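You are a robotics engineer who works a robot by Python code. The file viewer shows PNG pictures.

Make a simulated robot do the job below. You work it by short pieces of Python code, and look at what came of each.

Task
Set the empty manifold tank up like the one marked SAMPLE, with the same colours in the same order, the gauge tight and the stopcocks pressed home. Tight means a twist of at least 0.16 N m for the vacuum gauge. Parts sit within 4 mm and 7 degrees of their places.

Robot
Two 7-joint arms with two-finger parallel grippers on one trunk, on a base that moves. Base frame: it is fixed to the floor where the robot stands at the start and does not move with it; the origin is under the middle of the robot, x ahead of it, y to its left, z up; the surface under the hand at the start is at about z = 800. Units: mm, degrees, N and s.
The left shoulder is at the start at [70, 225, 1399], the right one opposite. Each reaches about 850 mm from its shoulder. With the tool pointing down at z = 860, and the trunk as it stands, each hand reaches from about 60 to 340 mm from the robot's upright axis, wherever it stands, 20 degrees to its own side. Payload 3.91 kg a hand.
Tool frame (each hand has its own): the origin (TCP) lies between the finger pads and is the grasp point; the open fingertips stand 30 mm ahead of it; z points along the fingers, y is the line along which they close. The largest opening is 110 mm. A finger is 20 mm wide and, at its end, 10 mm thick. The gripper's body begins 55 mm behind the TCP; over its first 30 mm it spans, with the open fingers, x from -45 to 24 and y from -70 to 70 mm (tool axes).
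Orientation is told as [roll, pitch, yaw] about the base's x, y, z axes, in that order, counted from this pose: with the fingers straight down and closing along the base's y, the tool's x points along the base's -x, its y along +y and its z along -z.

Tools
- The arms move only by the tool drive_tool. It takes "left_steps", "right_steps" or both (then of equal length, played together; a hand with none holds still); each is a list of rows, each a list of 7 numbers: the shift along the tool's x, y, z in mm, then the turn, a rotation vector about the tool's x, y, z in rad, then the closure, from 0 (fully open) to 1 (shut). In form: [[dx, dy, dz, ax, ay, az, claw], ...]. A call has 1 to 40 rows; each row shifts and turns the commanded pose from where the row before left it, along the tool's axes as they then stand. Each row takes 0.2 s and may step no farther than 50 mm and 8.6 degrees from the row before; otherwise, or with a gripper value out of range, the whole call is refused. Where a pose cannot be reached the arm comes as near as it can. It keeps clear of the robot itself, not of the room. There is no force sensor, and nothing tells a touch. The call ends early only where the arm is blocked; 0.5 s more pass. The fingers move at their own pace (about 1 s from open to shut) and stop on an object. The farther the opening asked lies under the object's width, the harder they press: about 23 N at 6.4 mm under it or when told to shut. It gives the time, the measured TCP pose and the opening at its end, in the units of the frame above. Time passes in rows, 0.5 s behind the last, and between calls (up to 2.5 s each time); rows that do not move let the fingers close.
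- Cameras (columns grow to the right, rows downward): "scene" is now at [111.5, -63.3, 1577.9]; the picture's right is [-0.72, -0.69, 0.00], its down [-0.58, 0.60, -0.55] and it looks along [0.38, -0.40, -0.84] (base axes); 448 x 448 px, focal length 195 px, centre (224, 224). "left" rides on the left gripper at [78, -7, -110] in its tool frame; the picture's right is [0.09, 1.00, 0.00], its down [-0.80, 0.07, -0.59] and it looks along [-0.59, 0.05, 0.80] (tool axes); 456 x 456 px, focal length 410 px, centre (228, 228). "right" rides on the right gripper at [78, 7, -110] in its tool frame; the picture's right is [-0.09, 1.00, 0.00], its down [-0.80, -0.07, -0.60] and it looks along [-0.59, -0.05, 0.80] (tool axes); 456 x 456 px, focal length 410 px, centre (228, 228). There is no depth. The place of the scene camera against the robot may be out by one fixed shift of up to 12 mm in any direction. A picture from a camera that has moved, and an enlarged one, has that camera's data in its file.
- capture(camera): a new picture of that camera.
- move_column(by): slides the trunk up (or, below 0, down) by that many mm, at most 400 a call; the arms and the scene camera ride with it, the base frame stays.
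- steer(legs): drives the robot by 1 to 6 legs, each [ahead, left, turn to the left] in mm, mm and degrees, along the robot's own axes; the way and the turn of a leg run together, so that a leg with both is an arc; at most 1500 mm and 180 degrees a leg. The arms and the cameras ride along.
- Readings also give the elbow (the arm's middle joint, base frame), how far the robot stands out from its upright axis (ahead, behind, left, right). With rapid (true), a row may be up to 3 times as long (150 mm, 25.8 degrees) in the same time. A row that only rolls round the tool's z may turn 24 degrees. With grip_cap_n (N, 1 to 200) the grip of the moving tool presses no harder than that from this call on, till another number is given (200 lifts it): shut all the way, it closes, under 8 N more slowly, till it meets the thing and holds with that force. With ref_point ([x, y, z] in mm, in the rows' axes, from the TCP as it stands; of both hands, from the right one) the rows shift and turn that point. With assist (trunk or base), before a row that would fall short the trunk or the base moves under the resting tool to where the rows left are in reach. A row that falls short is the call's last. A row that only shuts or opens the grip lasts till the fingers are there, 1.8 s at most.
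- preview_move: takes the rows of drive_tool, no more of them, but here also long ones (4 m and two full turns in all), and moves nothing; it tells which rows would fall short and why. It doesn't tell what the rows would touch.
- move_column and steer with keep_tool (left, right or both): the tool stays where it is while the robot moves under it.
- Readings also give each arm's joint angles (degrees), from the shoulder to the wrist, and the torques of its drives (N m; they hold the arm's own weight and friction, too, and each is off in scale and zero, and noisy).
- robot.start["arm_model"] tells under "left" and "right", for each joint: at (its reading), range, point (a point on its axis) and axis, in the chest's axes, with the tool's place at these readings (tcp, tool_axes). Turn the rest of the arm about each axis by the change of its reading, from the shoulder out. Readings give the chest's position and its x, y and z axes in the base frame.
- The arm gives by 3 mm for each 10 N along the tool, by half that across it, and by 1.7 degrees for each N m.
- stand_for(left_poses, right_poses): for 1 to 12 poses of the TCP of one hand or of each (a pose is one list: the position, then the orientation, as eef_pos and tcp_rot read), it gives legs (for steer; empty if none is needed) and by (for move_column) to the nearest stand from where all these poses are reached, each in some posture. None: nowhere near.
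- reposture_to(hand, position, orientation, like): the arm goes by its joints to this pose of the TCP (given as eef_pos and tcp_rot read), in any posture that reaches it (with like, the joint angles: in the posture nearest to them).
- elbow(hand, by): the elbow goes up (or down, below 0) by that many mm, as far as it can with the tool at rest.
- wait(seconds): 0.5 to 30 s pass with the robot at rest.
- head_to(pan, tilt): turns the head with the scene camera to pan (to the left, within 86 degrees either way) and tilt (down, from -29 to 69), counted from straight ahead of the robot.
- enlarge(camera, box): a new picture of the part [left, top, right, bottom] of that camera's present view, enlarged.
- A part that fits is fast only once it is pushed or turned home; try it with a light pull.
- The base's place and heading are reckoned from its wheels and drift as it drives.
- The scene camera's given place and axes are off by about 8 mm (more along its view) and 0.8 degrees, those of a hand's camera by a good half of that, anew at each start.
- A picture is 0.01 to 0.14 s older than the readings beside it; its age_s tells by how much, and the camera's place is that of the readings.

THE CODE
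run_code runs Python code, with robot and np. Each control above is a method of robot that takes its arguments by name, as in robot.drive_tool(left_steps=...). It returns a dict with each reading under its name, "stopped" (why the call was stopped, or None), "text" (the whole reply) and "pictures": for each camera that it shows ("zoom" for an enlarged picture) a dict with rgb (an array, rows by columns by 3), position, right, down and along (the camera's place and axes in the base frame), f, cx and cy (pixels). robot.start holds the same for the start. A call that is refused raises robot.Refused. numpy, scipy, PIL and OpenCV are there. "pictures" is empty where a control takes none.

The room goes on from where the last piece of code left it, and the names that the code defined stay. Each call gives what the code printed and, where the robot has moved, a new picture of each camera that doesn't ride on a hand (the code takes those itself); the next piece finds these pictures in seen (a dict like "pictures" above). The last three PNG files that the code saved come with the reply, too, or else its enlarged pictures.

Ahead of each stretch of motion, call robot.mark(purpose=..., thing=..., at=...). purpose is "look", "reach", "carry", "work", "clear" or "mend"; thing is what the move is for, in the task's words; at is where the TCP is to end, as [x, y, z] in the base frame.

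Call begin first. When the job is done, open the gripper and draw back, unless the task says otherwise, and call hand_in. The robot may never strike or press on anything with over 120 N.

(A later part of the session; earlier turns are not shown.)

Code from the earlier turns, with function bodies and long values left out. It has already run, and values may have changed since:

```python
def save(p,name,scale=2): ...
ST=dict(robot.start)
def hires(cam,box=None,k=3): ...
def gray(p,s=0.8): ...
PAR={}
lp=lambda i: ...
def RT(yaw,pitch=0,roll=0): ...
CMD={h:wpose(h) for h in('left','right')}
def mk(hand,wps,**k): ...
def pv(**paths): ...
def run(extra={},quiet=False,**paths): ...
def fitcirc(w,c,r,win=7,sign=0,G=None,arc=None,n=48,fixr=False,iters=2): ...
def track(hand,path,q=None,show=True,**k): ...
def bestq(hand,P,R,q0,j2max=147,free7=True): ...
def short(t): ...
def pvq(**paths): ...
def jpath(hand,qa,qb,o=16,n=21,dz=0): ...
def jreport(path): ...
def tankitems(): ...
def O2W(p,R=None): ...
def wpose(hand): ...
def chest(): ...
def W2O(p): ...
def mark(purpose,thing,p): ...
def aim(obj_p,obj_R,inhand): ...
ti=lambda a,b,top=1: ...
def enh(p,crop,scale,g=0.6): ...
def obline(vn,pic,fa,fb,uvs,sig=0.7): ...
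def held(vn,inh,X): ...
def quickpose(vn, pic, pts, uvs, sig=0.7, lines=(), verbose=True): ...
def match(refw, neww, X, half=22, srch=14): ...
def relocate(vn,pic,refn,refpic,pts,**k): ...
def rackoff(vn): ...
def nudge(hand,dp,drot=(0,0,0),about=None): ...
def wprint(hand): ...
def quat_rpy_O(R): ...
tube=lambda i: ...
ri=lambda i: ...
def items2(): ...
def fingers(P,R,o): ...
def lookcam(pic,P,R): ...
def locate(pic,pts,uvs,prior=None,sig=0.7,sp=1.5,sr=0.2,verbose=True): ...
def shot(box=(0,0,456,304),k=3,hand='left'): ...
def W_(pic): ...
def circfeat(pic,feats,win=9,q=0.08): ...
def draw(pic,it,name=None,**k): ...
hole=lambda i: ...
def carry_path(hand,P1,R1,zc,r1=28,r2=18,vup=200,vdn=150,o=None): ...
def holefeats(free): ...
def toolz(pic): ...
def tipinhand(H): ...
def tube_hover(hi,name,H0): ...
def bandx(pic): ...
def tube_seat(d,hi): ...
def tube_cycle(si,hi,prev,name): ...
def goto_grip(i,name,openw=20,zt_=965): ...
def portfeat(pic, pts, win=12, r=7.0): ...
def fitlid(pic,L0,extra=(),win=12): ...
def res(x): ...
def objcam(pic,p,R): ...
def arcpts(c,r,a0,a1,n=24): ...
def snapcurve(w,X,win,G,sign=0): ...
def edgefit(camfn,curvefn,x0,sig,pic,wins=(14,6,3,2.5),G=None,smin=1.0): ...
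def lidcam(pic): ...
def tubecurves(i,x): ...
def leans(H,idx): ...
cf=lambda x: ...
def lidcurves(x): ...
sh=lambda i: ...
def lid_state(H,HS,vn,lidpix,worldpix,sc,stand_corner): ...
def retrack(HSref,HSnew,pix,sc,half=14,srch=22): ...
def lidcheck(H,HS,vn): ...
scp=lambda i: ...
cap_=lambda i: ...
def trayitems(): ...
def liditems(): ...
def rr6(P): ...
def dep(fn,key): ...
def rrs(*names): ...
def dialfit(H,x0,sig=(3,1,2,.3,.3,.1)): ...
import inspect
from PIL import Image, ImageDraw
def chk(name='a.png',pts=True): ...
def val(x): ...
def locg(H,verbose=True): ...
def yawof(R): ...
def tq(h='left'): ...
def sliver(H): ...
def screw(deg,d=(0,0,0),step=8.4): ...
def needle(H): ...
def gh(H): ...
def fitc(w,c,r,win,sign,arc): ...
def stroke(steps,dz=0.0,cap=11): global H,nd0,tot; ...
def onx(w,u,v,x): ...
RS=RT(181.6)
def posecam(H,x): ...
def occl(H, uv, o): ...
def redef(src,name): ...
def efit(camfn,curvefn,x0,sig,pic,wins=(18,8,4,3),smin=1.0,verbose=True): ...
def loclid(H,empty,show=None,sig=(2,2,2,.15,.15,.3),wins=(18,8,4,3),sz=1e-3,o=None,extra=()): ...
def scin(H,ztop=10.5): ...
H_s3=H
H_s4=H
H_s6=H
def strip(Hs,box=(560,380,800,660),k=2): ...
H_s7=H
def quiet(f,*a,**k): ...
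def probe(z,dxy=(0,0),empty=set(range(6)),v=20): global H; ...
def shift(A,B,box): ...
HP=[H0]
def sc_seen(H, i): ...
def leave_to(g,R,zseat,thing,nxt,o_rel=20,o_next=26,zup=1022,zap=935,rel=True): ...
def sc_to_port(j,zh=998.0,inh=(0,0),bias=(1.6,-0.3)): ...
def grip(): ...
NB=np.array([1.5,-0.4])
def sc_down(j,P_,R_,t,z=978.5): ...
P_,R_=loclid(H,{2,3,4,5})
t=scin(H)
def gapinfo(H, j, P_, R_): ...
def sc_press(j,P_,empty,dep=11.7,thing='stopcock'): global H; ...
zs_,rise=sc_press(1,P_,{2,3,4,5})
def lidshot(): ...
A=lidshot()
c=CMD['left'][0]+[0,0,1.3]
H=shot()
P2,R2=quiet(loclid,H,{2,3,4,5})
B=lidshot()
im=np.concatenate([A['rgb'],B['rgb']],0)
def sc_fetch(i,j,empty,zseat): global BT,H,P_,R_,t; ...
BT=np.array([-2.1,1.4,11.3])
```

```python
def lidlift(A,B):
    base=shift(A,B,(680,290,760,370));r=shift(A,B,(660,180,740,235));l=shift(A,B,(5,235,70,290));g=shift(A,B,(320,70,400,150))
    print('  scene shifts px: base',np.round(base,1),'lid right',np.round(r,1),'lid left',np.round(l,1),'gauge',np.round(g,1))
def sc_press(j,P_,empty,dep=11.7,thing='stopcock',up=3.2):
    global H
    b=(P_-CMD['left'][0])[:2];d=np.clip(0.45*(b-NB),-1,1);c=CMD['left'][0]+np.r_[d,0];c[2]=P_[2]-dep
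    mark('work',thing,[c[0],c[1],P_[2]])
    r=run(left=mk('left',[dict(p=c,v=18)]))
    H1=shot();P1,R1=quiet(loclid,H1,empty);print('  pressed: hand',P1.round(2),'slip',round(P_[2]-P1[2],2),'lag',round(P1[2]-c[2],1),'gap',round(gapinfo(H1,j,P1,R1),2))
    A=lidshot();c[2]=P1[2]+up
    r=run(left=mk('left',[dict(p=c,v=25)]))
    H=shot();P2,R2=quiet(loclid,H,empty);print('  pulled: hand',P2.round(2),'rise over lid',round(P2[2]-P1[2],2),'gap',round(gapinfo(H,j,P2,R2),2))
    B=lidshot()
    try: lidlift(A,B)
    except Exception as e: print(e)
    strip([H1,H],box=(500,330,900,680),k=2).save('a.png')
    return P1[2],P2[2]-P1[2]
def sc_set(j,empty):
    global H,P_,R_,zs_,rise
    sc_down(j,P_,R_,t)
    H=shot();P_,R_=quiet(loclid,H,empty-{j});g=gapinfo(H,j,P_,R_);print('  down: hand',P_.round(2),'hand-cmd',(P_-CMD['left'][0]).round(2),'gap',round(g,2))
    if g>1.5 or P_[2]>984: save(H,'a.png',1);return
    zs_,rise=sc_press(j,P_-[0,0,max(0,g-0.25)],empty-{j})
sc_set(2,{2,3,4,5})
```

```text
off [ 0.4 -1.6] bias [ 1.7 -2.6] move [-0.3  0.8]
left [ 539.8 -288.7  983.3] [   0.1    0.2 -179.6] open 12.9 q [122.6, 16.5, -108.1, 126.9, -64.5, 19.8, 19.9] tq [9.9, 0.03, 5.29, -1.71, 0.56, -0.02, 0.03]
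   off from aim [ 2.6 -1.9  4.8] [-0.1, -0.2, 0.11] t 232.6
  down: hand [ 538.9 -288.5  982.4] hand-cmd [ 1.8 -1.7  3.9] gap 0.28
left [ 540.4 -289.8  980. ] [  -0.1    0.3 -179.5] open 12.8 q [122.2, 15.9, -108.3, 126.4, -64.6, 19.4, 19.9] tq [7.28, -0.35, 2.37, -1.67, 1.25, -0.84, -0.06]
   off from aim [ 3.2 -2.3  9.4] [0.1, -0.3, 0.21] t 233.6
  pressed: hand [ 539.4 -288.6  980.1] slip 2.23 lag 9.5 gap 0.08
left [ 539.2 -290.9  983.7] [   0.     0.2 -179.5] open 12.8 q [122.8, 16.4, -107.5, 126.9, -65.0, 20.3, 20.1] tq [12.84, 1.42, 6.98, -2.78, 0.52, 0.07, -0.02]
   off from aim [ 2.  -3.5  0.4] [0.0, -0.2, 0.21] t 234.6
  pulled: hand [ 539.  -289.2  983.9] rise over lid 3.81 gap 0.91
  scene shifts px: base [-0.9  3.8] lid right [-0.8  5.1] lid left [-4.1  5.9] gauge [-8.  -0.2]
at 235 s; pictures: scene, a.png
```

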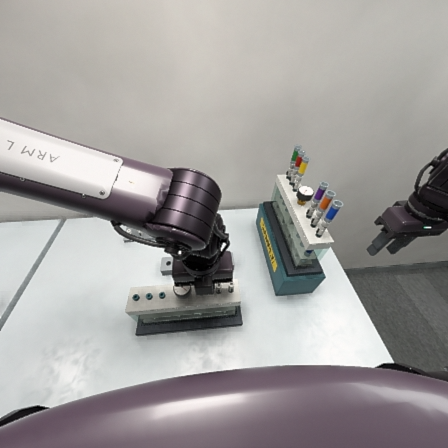

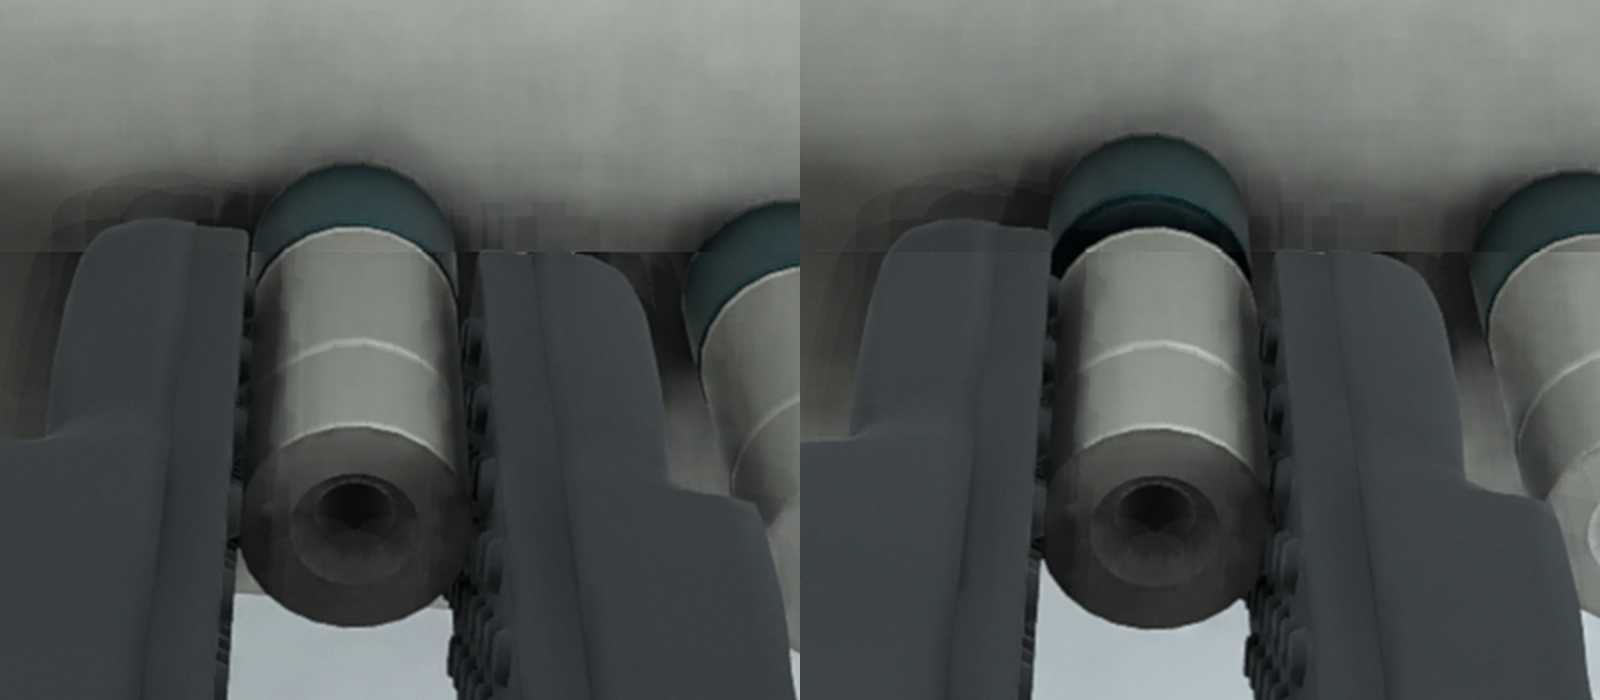

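```python
def state(j,empty,tag):
    global H
    H=shot();P,R=quiet(loclid,H,empty);T=ST['left_joint torques']
    print(tag,'cmd',round(CMD['left'][0][2],1),'hand',P.round(2).tolist(),'hand-cmd',(P-CMD['left'][0]).round(2).tolist(),'read',(wpose('left')[0]-CMD['left'][0]).round(1).tolist(),'tq',T[:5]);return P
def goz(z,d=(0,0),v=20,hold=0):
    c=CMD['left'][0].copy();c[:2]+=d;c[2]=z;p=mk('left',[dict(p=c,v=v)]);p+=[p[-1]]*hold
    r=run(left=p,quiet=True);assert not r['stopped']
E={3,4,5}
mark('mend','stopcock',lp(2)(PAR)+[0,0,34])
goz(978.0,(0.2,0.8));Pa=state(2,E,'seated')
goz(Pa[2]-11.5,v=10,hold=2);Pb=state(2,E,'pressed');Hb=H
goz(Pb[2]+0.0,v=15);Pc=state(2,E,'unloaded');A=lidshot()
for up in (1.3,2.4):
    goz(Pb[2]+up,v=8);Pd=state(2,E,'pull');B=lidshot();lidlift(A,B)
    if Pd[2]-Pb[2]>0.8: break
strip([Hb,H],box=(500,330,900,680),k=2).save('a.png')
```

```text
seated cmd 978.0 hand [539.19, -288.27, 980.57] hand-cmd [1.74, -1.63, 2.57] read [2.5, -3.1, 1.5] tq [11.6, 0.76, 5.9, -2.11, -0.05]
pressed cmd 969.1 hand [539.19, -288.56, 979.57] hand-cmd [1.74, -1.92, 10.5] read [1.7, -2.7, 9.3] tq [6.55, -1.55, 1.19, -0.62, 0.73]
unloaded cmd 979.6 hand [538.97, -288.54, 978.69] hand-cmd [1.52, -1.9, -0.87] read [1.4, -3.8, -0.2] tq [13.38, 2.32, 6.22, -1.72, -0.51]
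pull cmd 980.9 hand [538.87, -288.45, 978.63] hand-cmd [1.42, -1.81, -2.24] read [1.9, -1.7, -0.2] tq [13.23, 1.49, 7.06, -2.49, -0.23]
  scene shifts px: base [0.4 0.1] lid right [ 0.3 -0.2] lid left [0.4 0.1] gauge [-0.4  0.1]
pull cmd 982.0 hand [538.62, -288.4, 978.17] hand-cmd [1.17, -1.76, -3.79] read [2.8, -1.7, -0.4] tq [13.06, 2.35, 6.6, -1.83, -0.39]
  scene shifts px: base [0.6 0.1] lid right [ 0.3 -1.1] lid left [0.2 0. ] gauge [-1.9 -0.7]
at 239 s; pictures: scene, a.png
```

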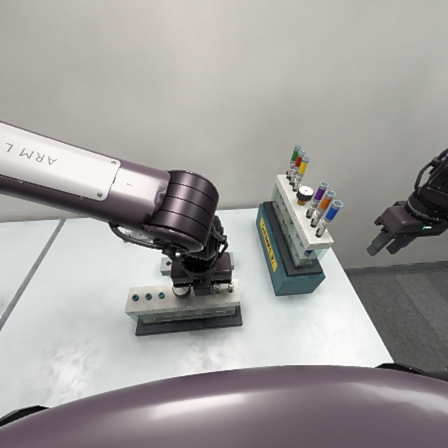

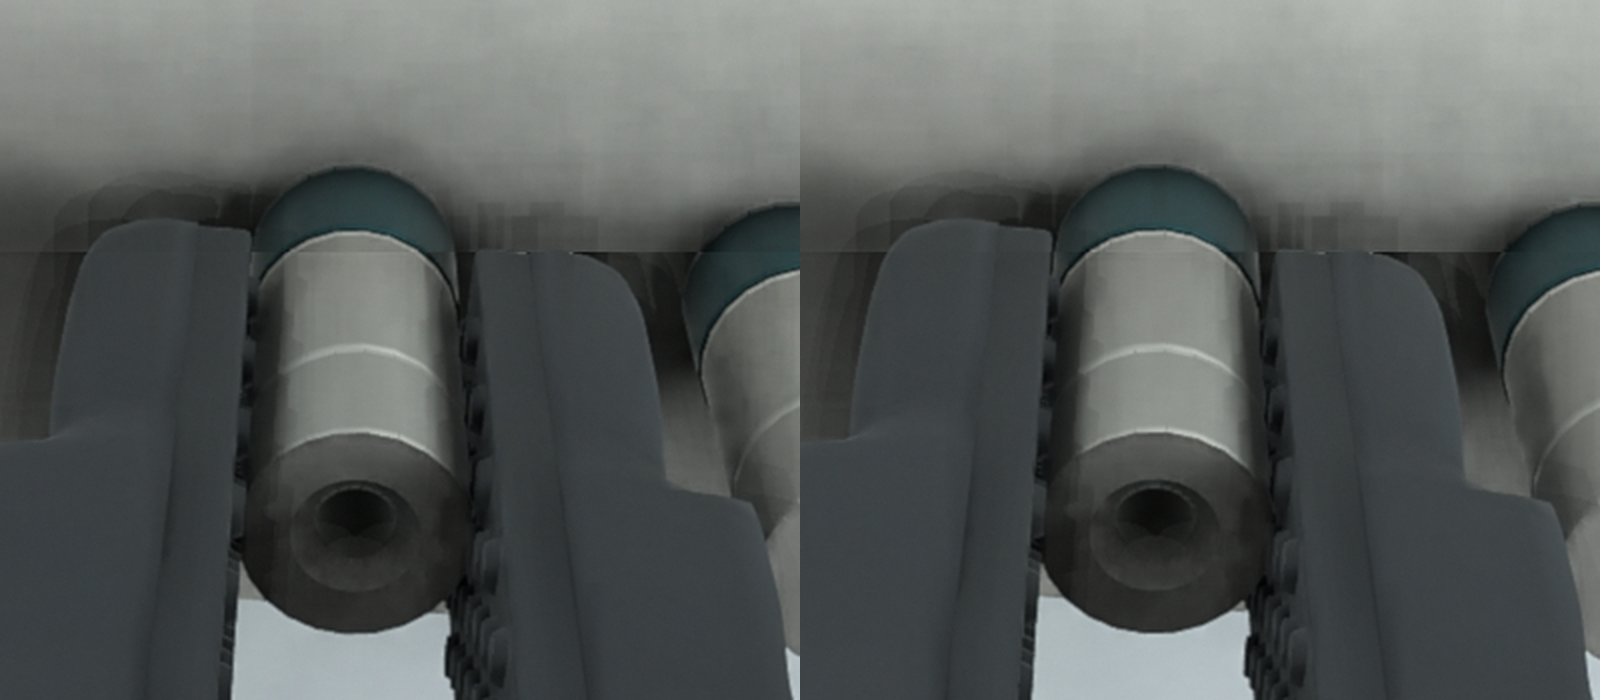

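```python
BT[0]=-1.4;BT[2]=11.6
sc_fetch(2,3,{3,4,5},979.2)
```

```text
17 rows: every row is in reach
left [839.2 -84.5 848. ] [   0.2    0.  -178.6] open 25.7 q [96.6, 20.3, -126.9, 57.4, -62.6, 23.2, -48.1] tq [22.27, 0.05, 5.91, -3.23, -0.04, -0.13, 0.06]
   off from aim [ 2.2 -3.8 -0.8] [-0.2, -0.01, -0.19] t 243.5
  stopcock in tool: x -0.59 y -0.82 z 9.5 r 6.82 q 0.014
left [839.6 -84.3 848.3] [   0.1    0.  -178.6] open 12.5 q [96.6, 20.1, -127.0, 57.2, -62.7, 23.3, -48.1] tq [21.97, -1.77, 6.06, -3.05, 0.23, 0.24, 0.0]
   off from aim [ 2.6 -3.6 -0.5] [-0.1, -0.0, -0.19] t 244.2
[ -1.1  -0.3 -10.5]
12 rows: every row is in reach
left [ 541.7 -185.7  998.4] [   0.4   -0.1 -179.8] open 12.5 q [130.6, 38.2, -115.2, 137.8, -67.4, 21.8, 6.8] tq [11.33, -0.83, 5.58, -3.02, 0.01, -0.12, 0.05]
   off from aim [ 1.5 -1.8  0.4] [-0.4, 0.1, -0.09] t 247.1
  edge px [0.23, 0.32, 0.21, 0.17, 0.19, 0.14]
  vs reading [0.72, 0.09, -0.09, 0.06, -0.02, 0.04, -0.0] sd [0.16, 0.1, 0.08] hand [542.37, -185.59, 998.31]
  top [-1.14, -0.25, -10.5] 6.74 0.013 bottom [-0.66, 0.0, -36.1] 6.77 0.013
axis off port [ 0.9 -1.  16.5] hand-cmd [ 2.2 -1.7  0.3]
at 247 s; pictures: scene, a.png
```

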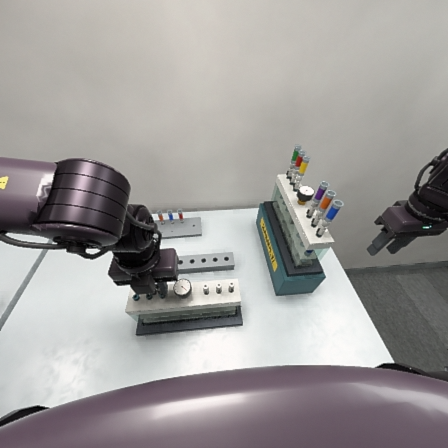

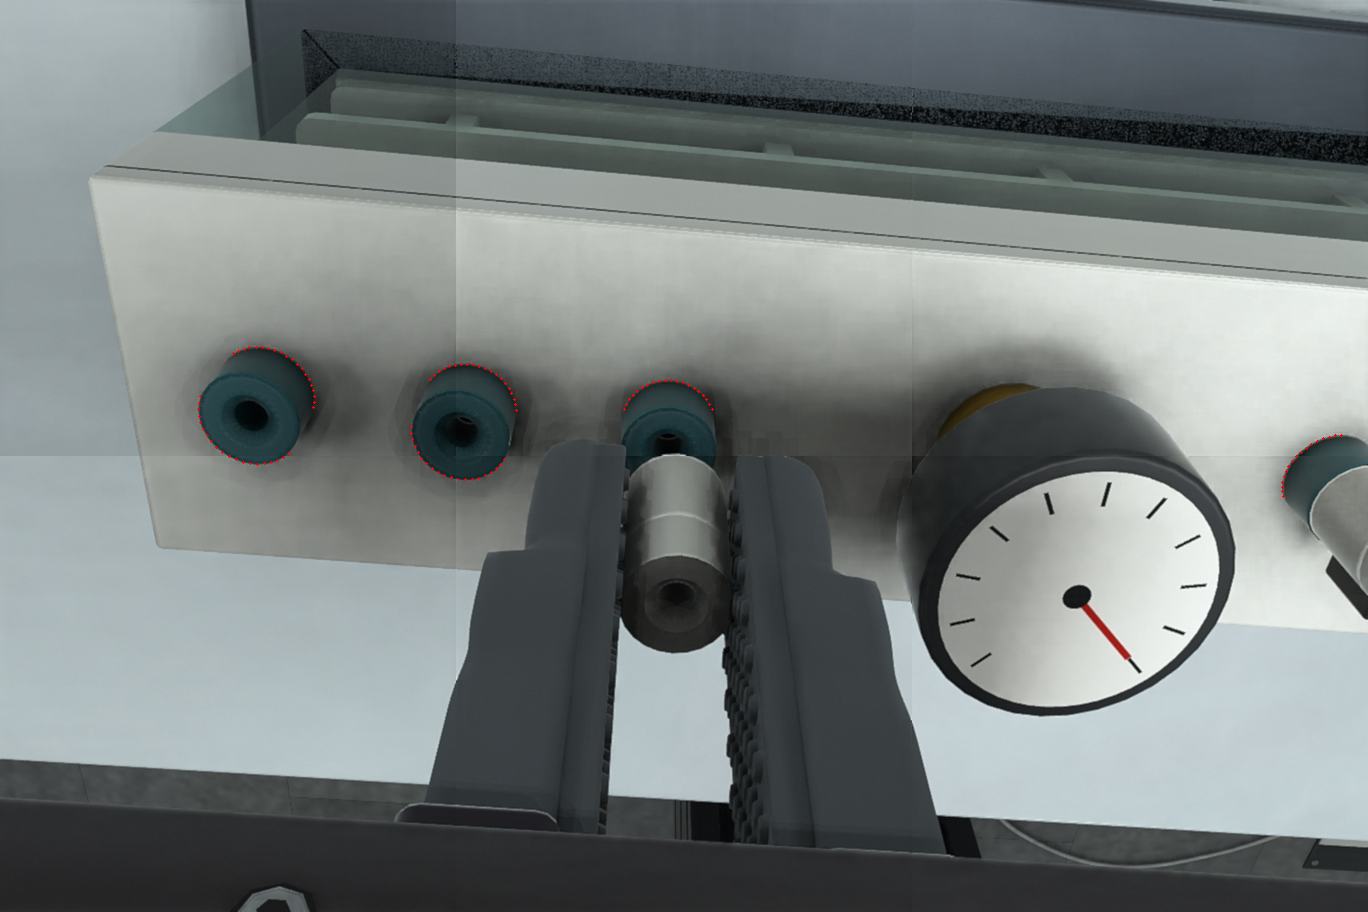

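```python
NB=np.array([1.6,-1.5])
def sc_set(j,empty):
    global H,P_,R_,zs_
    E=empty-{j}
    sc_down(j,P_,R_,t)
    Pa=state(j,E,'seated');g=gapinfo(H,j,None,None);print('  gap',round(g,2))
    if g>1.0 or Pa[2]>984: save(H,'a.png',1);return
    mark('work','stopcock',Pa)
    goz(Pa[2]-11.5,v=11,hold=1);Pb=state(j,E,'pressed');Hb=H;zs_=Pb[2]
    goz(Pb[2]+0.0,v=16);Pc=state(j,E,'unloaded');A=lidshot()
    for up in (2.0,3.0):
        goz(Pb[2]+up,v=8);Pd=state(j,E,'pull');B=lidshot();lidlift(A,B);g=gapinfo(H,j,None,None);print('  gap',round(g,2))
        sb_=shift(A,B,(680,290,760,370));sg=shift(A,B,(320,70,400,150))
        if Pd[2]-Pb[2]>0.8 or abs(sg[0]-sb_[0])>1.0: break
    strip([Hb,H],box=(500,330,900,680),k=2).save('a.png')
sc_set(3,{3,4,5})
```

```text
off [ 0.9 -1. ] bias [ 2.2 -1.7] move [-0.7  0.9]
left [ 541.1 -185.3  980.4] [   0.4    0.  -179.8] open 12.5 q [128.9, 37.2, -117.9, 137.9, -65.4, 18.1, 7.1] tq [10.06, -1.0, 4.74, -2.24, 0.25, -0.17, -0.04]
   off from aim [ 1.7 -2.4  1.9] [-0.4, -0.0, -0.09] t 248.2
seated cmd 978.5 hand [541.01, -184.89, 981.23] hand-cmd [1.59, -1.96, 2.73] read [1.7, -2.4, 1.9] tq [10.06, -1.0, 4.74, -2.24, 0.25]
  gap 0.28
pressed cmd 969.7 hand [541.08, -184.9, 979.23] hand-cmd [1.66, -1.98, 9.5] read [1.9, -2.3, 8.9] tq [5.4, -2.46, 1.39, -0.61, 0.8]
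unloaded cmd 979.2 hand [541.34, -184.77, 979.11] hand-cmd [1.92, -1.84, -0.12] read [2.4, -2.2, -0.6] tq [11.85, -0.46, 6.45, -3.0, -0.21]
pull cmd 981.2 hand [541.01, -184.87, 978.52] hand-cmd [1.6, -1.94, -2.71] read [2.6, -1.7, -1.1] tq [12.41, -1.2, 6.12, -3.39, -0.35]
  scene shifts px: base [-0.3  1.3] lid right [-0.3  1.8] lid left [-3.2  1.3] gauge [-0.5  1.3]
  gap 0.16
pull cmd 982.2 hand [541.0, -184.84, 978.5] hand-cmd [1.58, -1.91, -3.73] read [2.7, -1.7, -2.0] tq [13.56, -0.7, 6.74, -3.4, -0.33]
  scene shifts px: base [-0.2  0.9] lid right [-0.2  1.2] lid left [-2.9  0.2] gauge [-0.1  0.1]
  gap 0.16
at 251 s; pictures: scene, a.png
```

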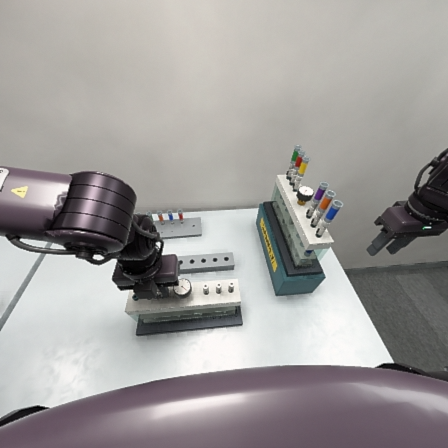

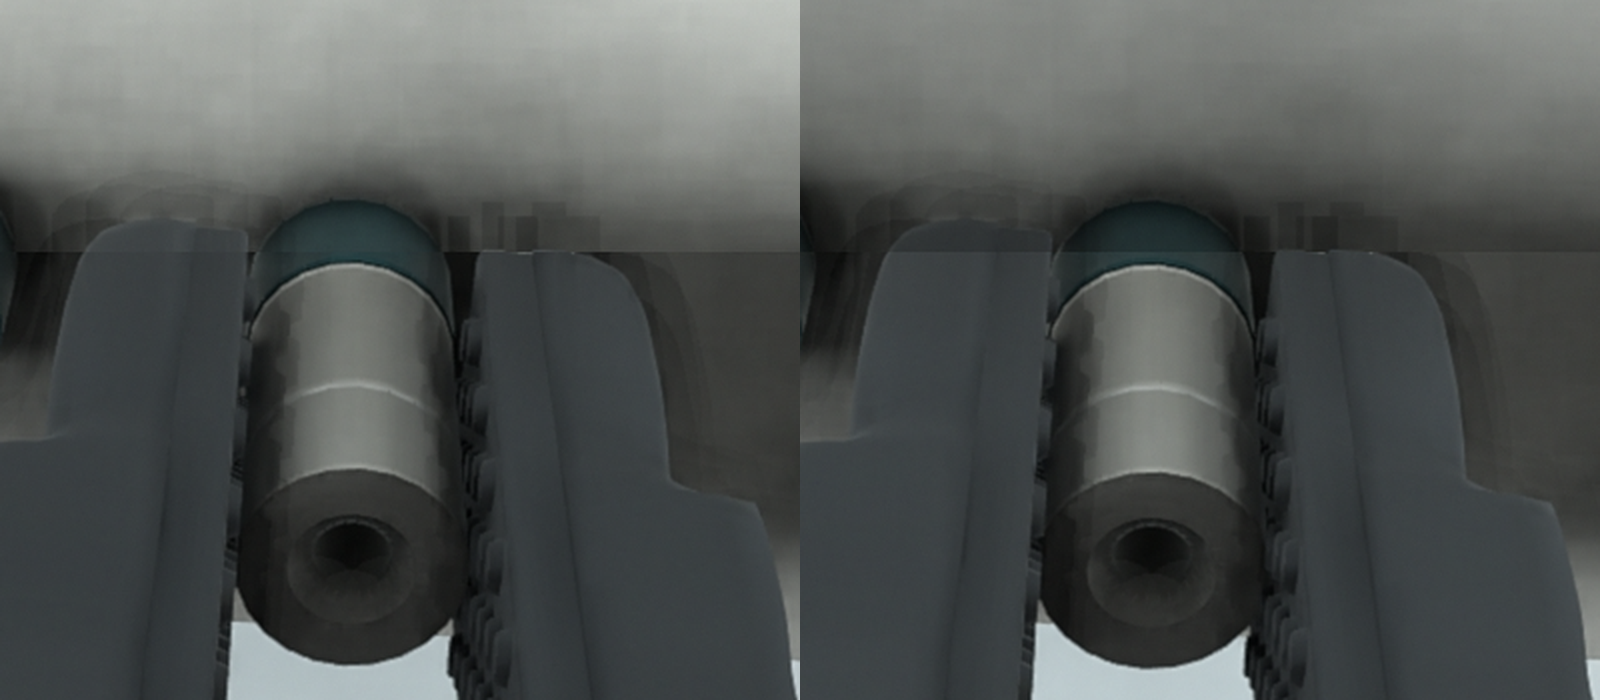

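```python
BT[0]=-1.8;BT[2]=12.0
sc_fetch(1,4,{4,5},zs_-0.3)
```

```text
17 rows: every row is in reach
left [838.3 -43.7 849. ] [   0.3   -0.2 -178.4] open 26.0 q [96.2, 24.3, -126.2, 56.0, -63.8, 23.2, -53.3] tq [22.32, 0.13, 5.55, -3.3, 0.08, -0.13, 0.04]
   off from aim [ 2.8 -1.5 -0.2] [-0.31, 0.19, 0.01] t 255.8
  stopcock in tool: x -1.64 y 1.38 z 10.5 r 6.81 q 0.017
left [839.1 -43.2 848.7] [   0.3   -0.2 -178.4] open 12.8 q [96.3, 24.4, -126.2, 56.2, -63.9, 23.2, -53.3] tq [21.72, 0.87, 4.98, -3.86, -0.2, -0.32, 0.0]
   off from aim [ 3.6 -1.  -0.5] [-0.31, 0.19, 0.01] t 256.8
[ -0.9  -0.2 -10.5]
12 rows: every row is in reach
left [ 541.3 -157.6  998.3] [   0.2    0.  -179.9] open 12.8 q [132.5, 44.5, -118.2, 139.8, -69.4, 21.3, 1.5] tq [10.62, -2.67, 5.95, -3.33, 0.03, 0.0, -0.02]
   off from aim [ 1.5 -3.7  0.3] [-0.2, -0.0, -0.19] t 260.3
  edge px [0.21, 0.18, 0.25, 0.14]
  vs reading [-0.14, 1.54, -0.34, 0.02, -0.01, 0.02, 0.0] sd [0.17, 0.15, 0.16] hand [541.19, -156.09, 997.96]
  top [-0.91, -0.16, -10.5] 6.73 0.013 bottom [-0.43, -0.16, -36.1] 6.77 0.015
axis off port [ 0.2 -1.3 16.2] hand-cmd [ 1.4 -2.2 -0. ]
at 260 s; pictures: scene, a.png
```

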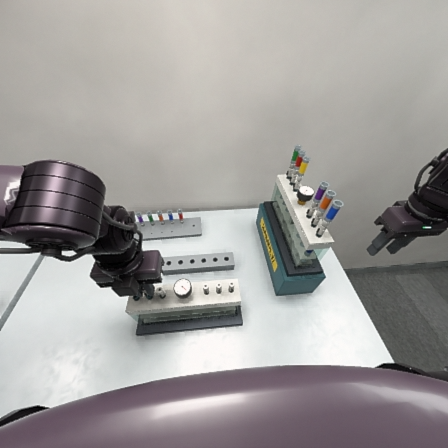

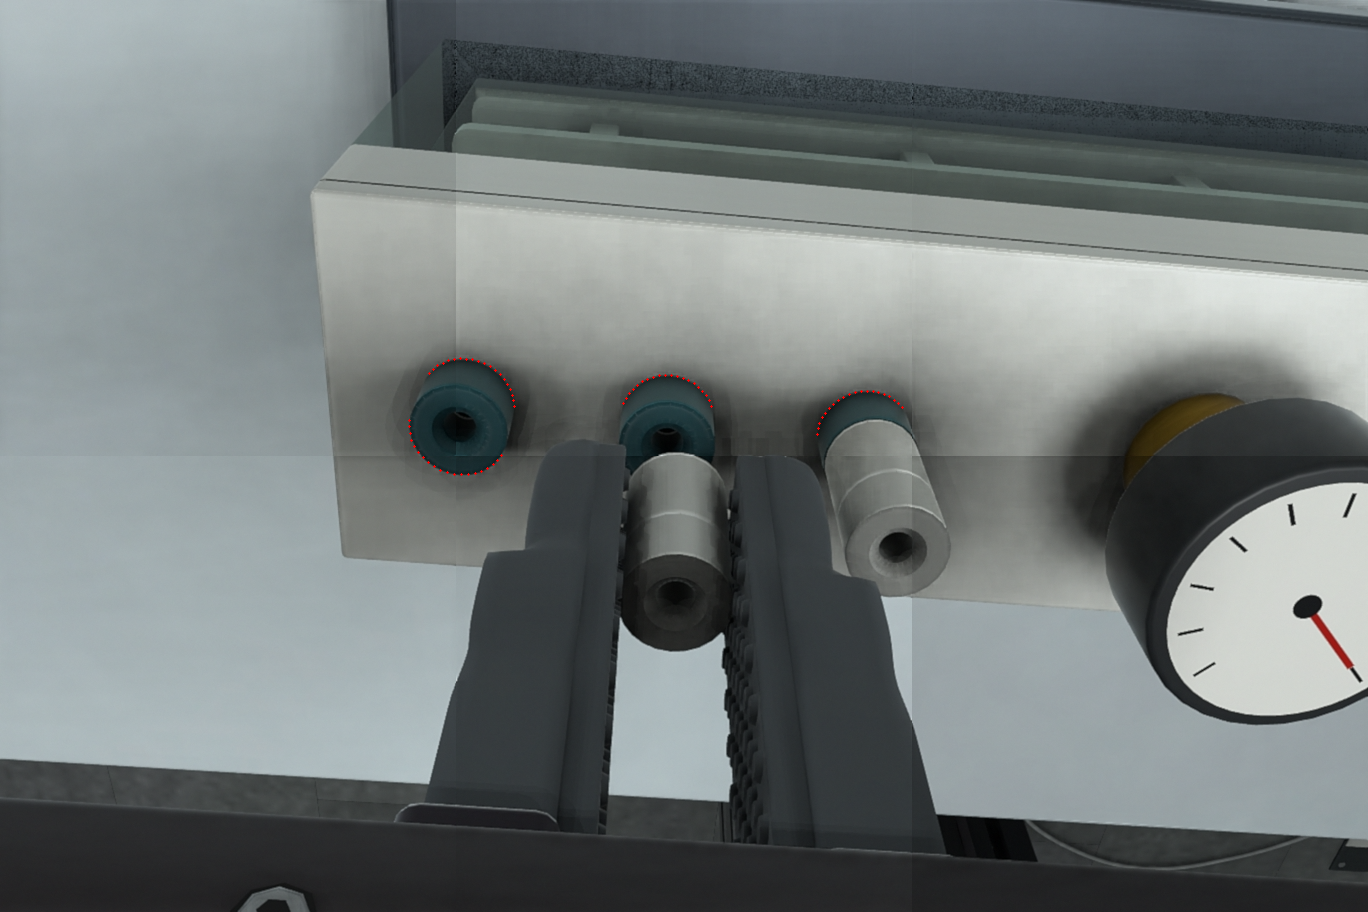

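```python
NB=np.array([1.6,-1.8])
def sc_set(j,empty,ups=(2.5,)):
    global H,P_,R_,zs_
    E=empty-{j}
    sc_down(j,P_,R_,t)
    Pa=state(j,E,'seated');g=gapinfo(H,j,None,None);print('  gap',round(g,2))
    if g>1.0 or Pa[2]>984: save(H,'a.png',1);return
    mark('work','stopcock',Pa)
    goz(Pa[2]-11.5,v=11,hold=1);Pb=state(j,E,'pressed');Hb=H;zs_=Pb[2]
    goz(Pb[2]+0.0,v=16);Pc=state(j,E,'unloaded');A=lidshot()
    for up in ups:
        goz(Pb[2]+up,v=6);Pd=state(j,E,'pull');B=lidshot();lidlift(A,B);g=gapinfo(H,j,None,None);print('  gap',round(g,2))
    strip([Hb,H],box=(500,330,900,680),k=2).save('a.png')
sc_set(4,{4,5})
```

```text
off [ 0.2 -1.3] bias [ 1.4 -2.2] move [-0.2  1.2]
left [ 540.6 -155.1  982.3] [   0.2    0.1 -179.9] open 12.8 q [130.9, 44.0, -120.9, 139.6, -67.6, 17.7, 1.0] tq [9.47, -2.49, 3.26, -1.89, -0.34, -0.38, -0.03]
   off from aim [ 1.  -2.4  3.8] [-0.2, -0.1, -0.19] t 261.4
seated cmd 978.5 hand [540.61, -154.78, 981.08] hand-cmd [1.07, -2.02, 2.58] read [1.0, -2.4, 3.8] tq [9.47, -2.49, 3.26, -1.89, -0.34]
  gap 0.25
pressed cmd 969.6 hand [541.01, -154.78, 978.55] hand-cmd [1.48, -2.02, 8.97] read [2.6, -2.9, 9.7] tq [5.16, -3.21, 0.69, -1.75, 0.21]
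unloaded cmd 978.6 hand [541.19, -154.84, 978.52] hand-cmd [1.65, -2.08, -0.03] read [2.7, -3.0, 0.7] tq [10.89, -2.01, 5.84, -2.92, -0.14]
pull cmd 981.1 hand [541.2, -154.86, 978.54] hand-cmd [1.66, -2.1, -2.51] read [1.0, -2.4, -1.1] tq [12.7, -2.38, 6.53, -3.47, -0.31]
  scene shifts px: base [0.6 1.2] lid right [0.6 1.4] lid left [-0.7  0.3] gauge [0.8 0.6]
  gap 0.2
at 265 s; pictures: scene, a.png
```

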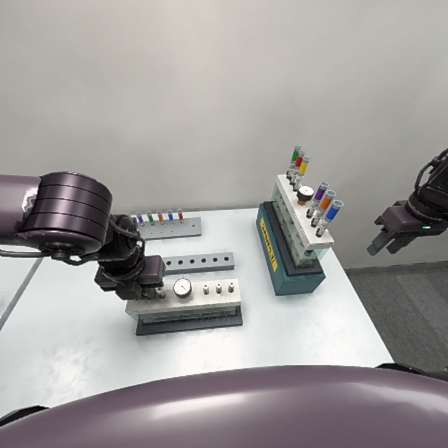

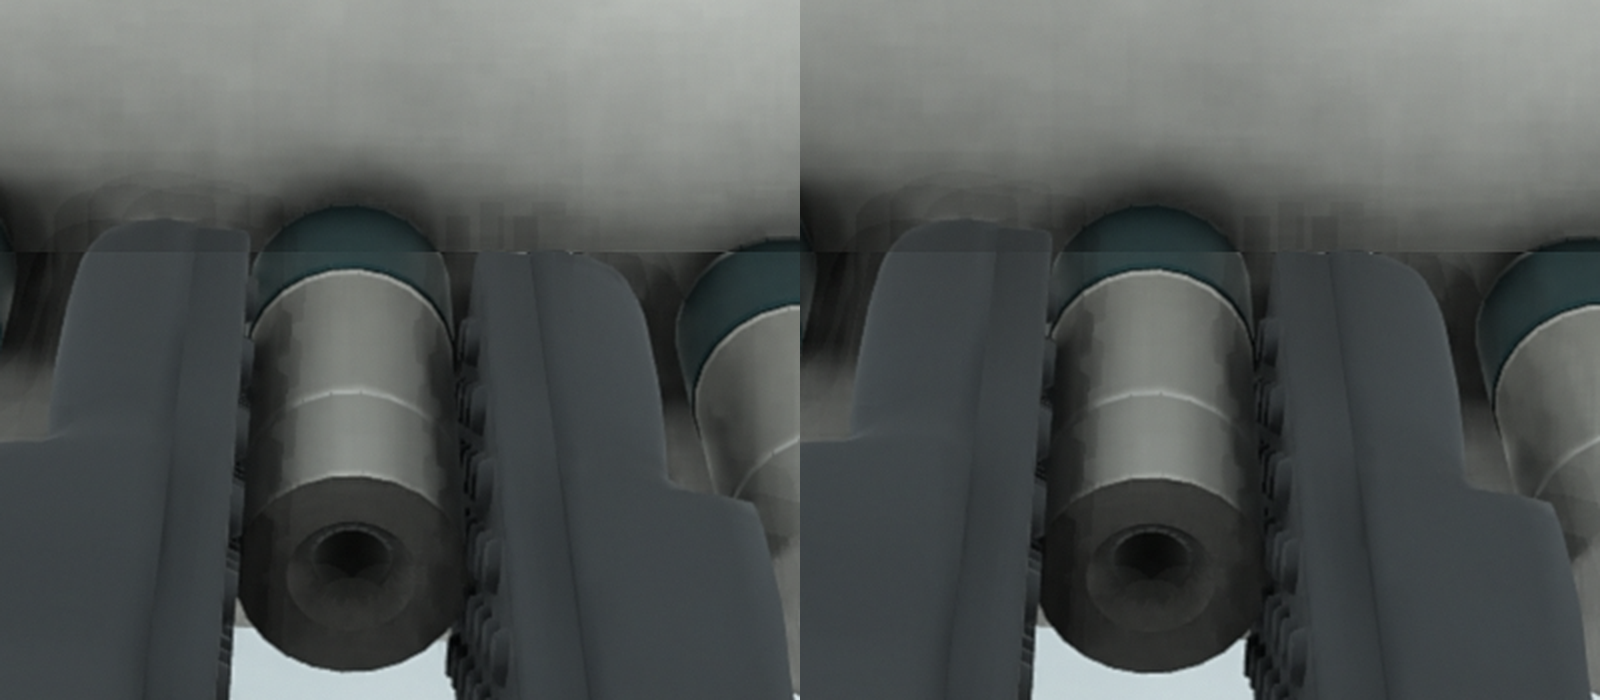

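```python
BT[0]=-2.2
sc_fetch(0,5,{5},zs_)
```

```text
17 rows: every row is in reach
left [837.4  -6.4 849.5] [  -0.1   -0.1 -178.4] open 25.7 q [97.0, 27.5, -127.2, 55.6, -64.2, 23.6, -57.3] tq [22.14, -0.38, 5.72, -3.31, -0.05, -0.14, 0.02]
   off from aim [ 3.4 -1.4  0.3] [0.1, 0.1, 0.01] t 269.7
  stopcock in tool: x -0.61 y -0.48 z 11.0 r 6.81 q 0.015
left [836.4  -7.1 850.9] [  -0.1   -0.2 -178.4] open 12.8 q [97.0, 27.6, -127.2, 55.8, -64.3, 23.6, -57.2] tq [21.69, -0.79, 5.62, -3.4, 0.07, 0.02, 0.0]
   off from aim [ 2.4 -2.1  1.7] [0.09, 0.2, 0.01] t 270.4
[  0.7  -0.2 -10.5]
12 rows: every row is in reach
left [ 540.6 -126.8  996.6] [   0.2   -0.1 -179.5] open 12.7 q [135.3, 51.0, -122.0, 141.3, -71.9, 20.7, -4.2] tq [10.94, -2.77, 6.03, -2.8, 0.02, -0.08, 0.05]
   off from aim [ 2.5 -2.9 -1.4] [-0.2, 0.1, 0.21] t 273.3
  edge px [0.29, 0.3, 0.22]
  vs reading [-0.48, 1.49, -0.12, 0.01, -0.01, -0.05, 0.0] sd [0.19, 0.15, 0.26] hand [540.1, -125.33, 996.48]
  top [0.65, -0.15, -10.5] 6.64 0.013 bottom [0.98, 0.06, -36.1] 6.76 0.016
axis off port [ 0.7 -0.5 14.7] hand-cmd [ 2.1 -1.4 -1.5]
at 273 s; pictures: scene, a.png
```

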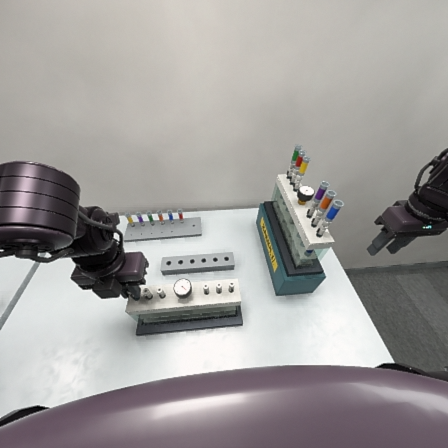

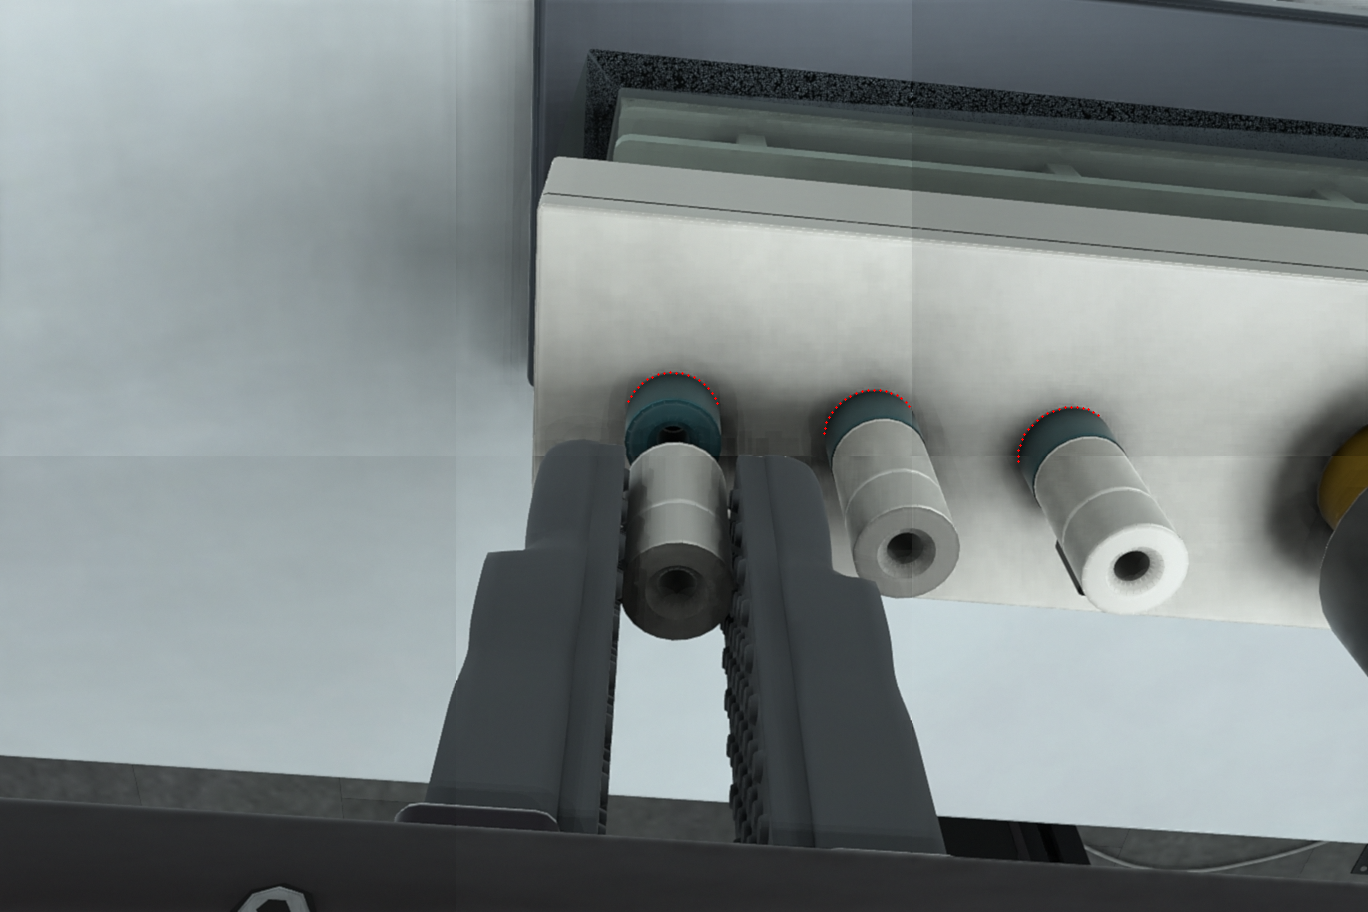

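```python
t=t-[0.7,0,0]
sc_set(5,{5})
```

```text
off [ 0.  -0.5] bias [ 2.1 -1.4] move [0.1 0.6]
left [ 539.1 -125.   982.4] [   0.3    0.  -179.5] open 12.7 q [132.8, 50.8, -123.3, 141.0, -70.8, 17.4, -4.6] tq [7.86, -3.37, 3.38, -2.13, 0.1, -0.29, -0.04]
   off from aim [ 0.9 -1.7  3.9] [-0.3, -0.0, 0.21] t 274.3
seated cmd 978.5 hand [539.55, -124.95, 982.09] hand-cmd [1.39, -1.63, 3.59] read [0.9, -1.7, 3.9] tq [7.86, -3.37, 3.38, -2.13, 0.1]
  gap 0.19
pressed cmd 970.6 hand [540.1, -124.85, 980.43] hand-cmd [1.94, -1.52, 9.84] read [2.2, -2.5, 8.8] tq [4.45, -3.5, 1.44, -0.56, 1.11]
unloaded cmd 980.4 hand [540.62, -124.72, 980.51] hand-cmd [2.45, -1.4, 0.08] read [2.4, -2.5, 0.2] tq [10.97, -3.72, 6.82, -3.49, 0.36]
pull cmd 982.9 hand [540.41, -124.94, 980.28] hand-cmd [2.25, -1.61, -2.65] read [2.1, -2.3, -0.9] tq [11.57, -3.47, 6.68, -3.04, 0.11]
  scene shifts px: base [-0.2  0.8] lid right [-0.4  0.8] lid left [-2.8 -1.8] gauge [-0.1 -1.4]
  gap 0.0
at 277 s; pictures: scene, a.png
```

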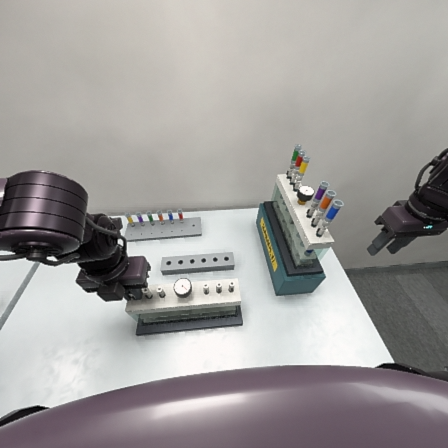

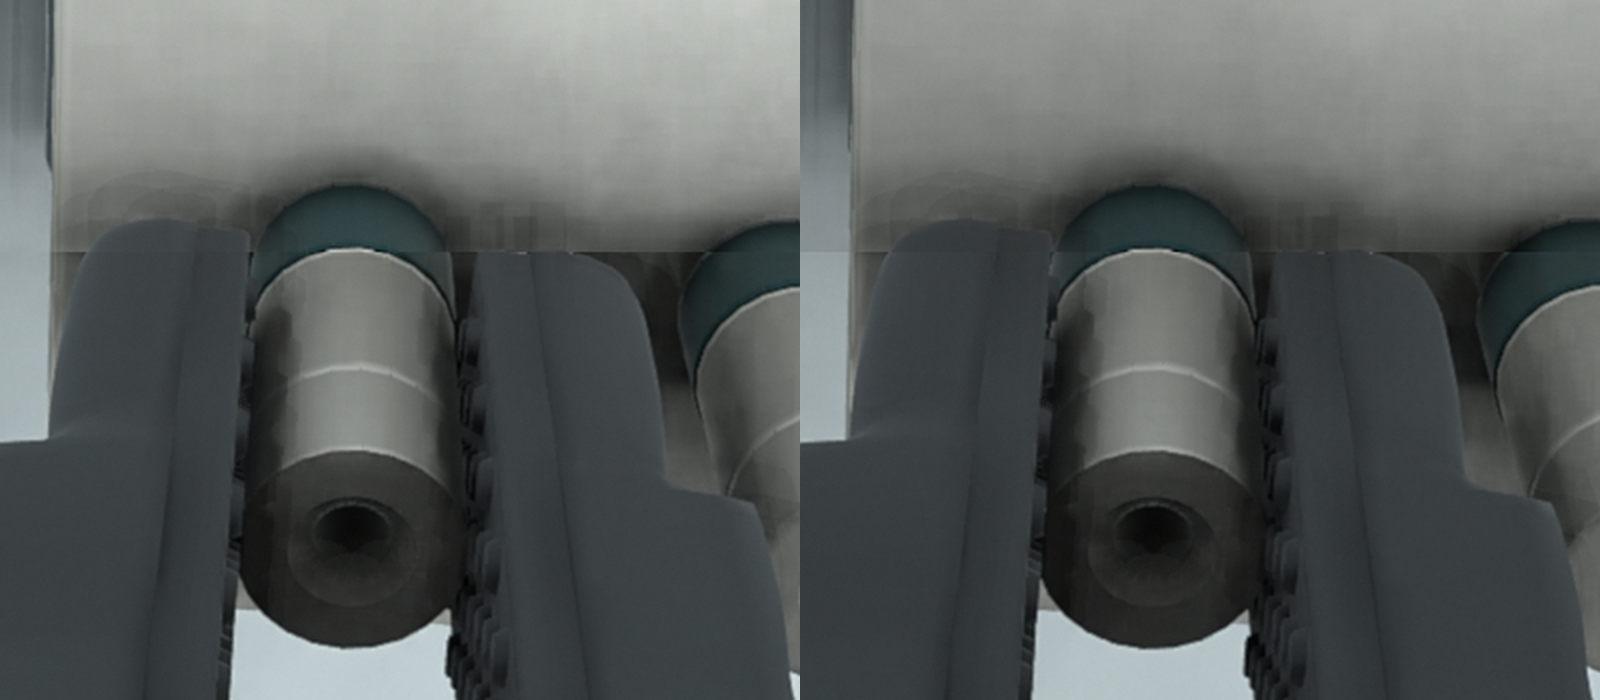

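```python
RC=RT(91.6);RCL=RT(90.3)
BC=np.array([-1.9,1.6,8.5])
g=cap_(2)+BC
p=leave_to(g+[0,0,32],RC,zs_,'stopcock','green cartridge',o_next=34,zup=1025,zap=985)
print(np.array([q[0] for q in p]))
H=shot();H_c0=H;draw(H,trayitems(),'a.png')
z=hires('scene',(122,262,252,334),6);save(z,'b.png',1.5) if False else Image.fromarray(z['rgb']).resize((1792,896),Image.LANCZOS).save('b.png')
```

```text
21 rows: every row is in reach
left [883.4 -81.7 919. ] [ 0.   0.2 91.7] open 33.8 q [102.9, 9.7, -139.8, 43.1, -62.7, 42.5, -140.2] tq [23.93, 0.15, 3.54, -5.39, 0.11, -0.08, 0.03]
   off from aim [ 3.  -2.5  0.8] [-0.2, -0.01, 0.11] t 282.4
[[ 538.2 -123.3  989.5]
 [ 540.3 -123.1 1017.2]
 [ 574.7 -118.6 1025. ]
 [ 615.1 -113.4 1023. ]
 [ 639.  -110.3 1020.3]
 [ 663.6 -107.2 1016.8]
 [ 688.2 -104.  1013.2]
 [ 712.9 -100.8 1009.6]
 [ 737.5  -97.6 1005.9]
 [ 762.2  -94.4 1002.3]
 [ 786.8  -91.3  998.7]
 [ 811.5  -88.1  995.1]
 [ 836.1  -84.9  991.5]
 [ 857.3  -82.2  985.4]
 [ 871.2  -80.4  975.1]
 [ 880.3  -79.2  947.5]
 [ 880.3  -79.2  929. ]
 [ 880.3  -79.2  918.2]]
at 282 s; pictures: scene, a.png, b.png
```

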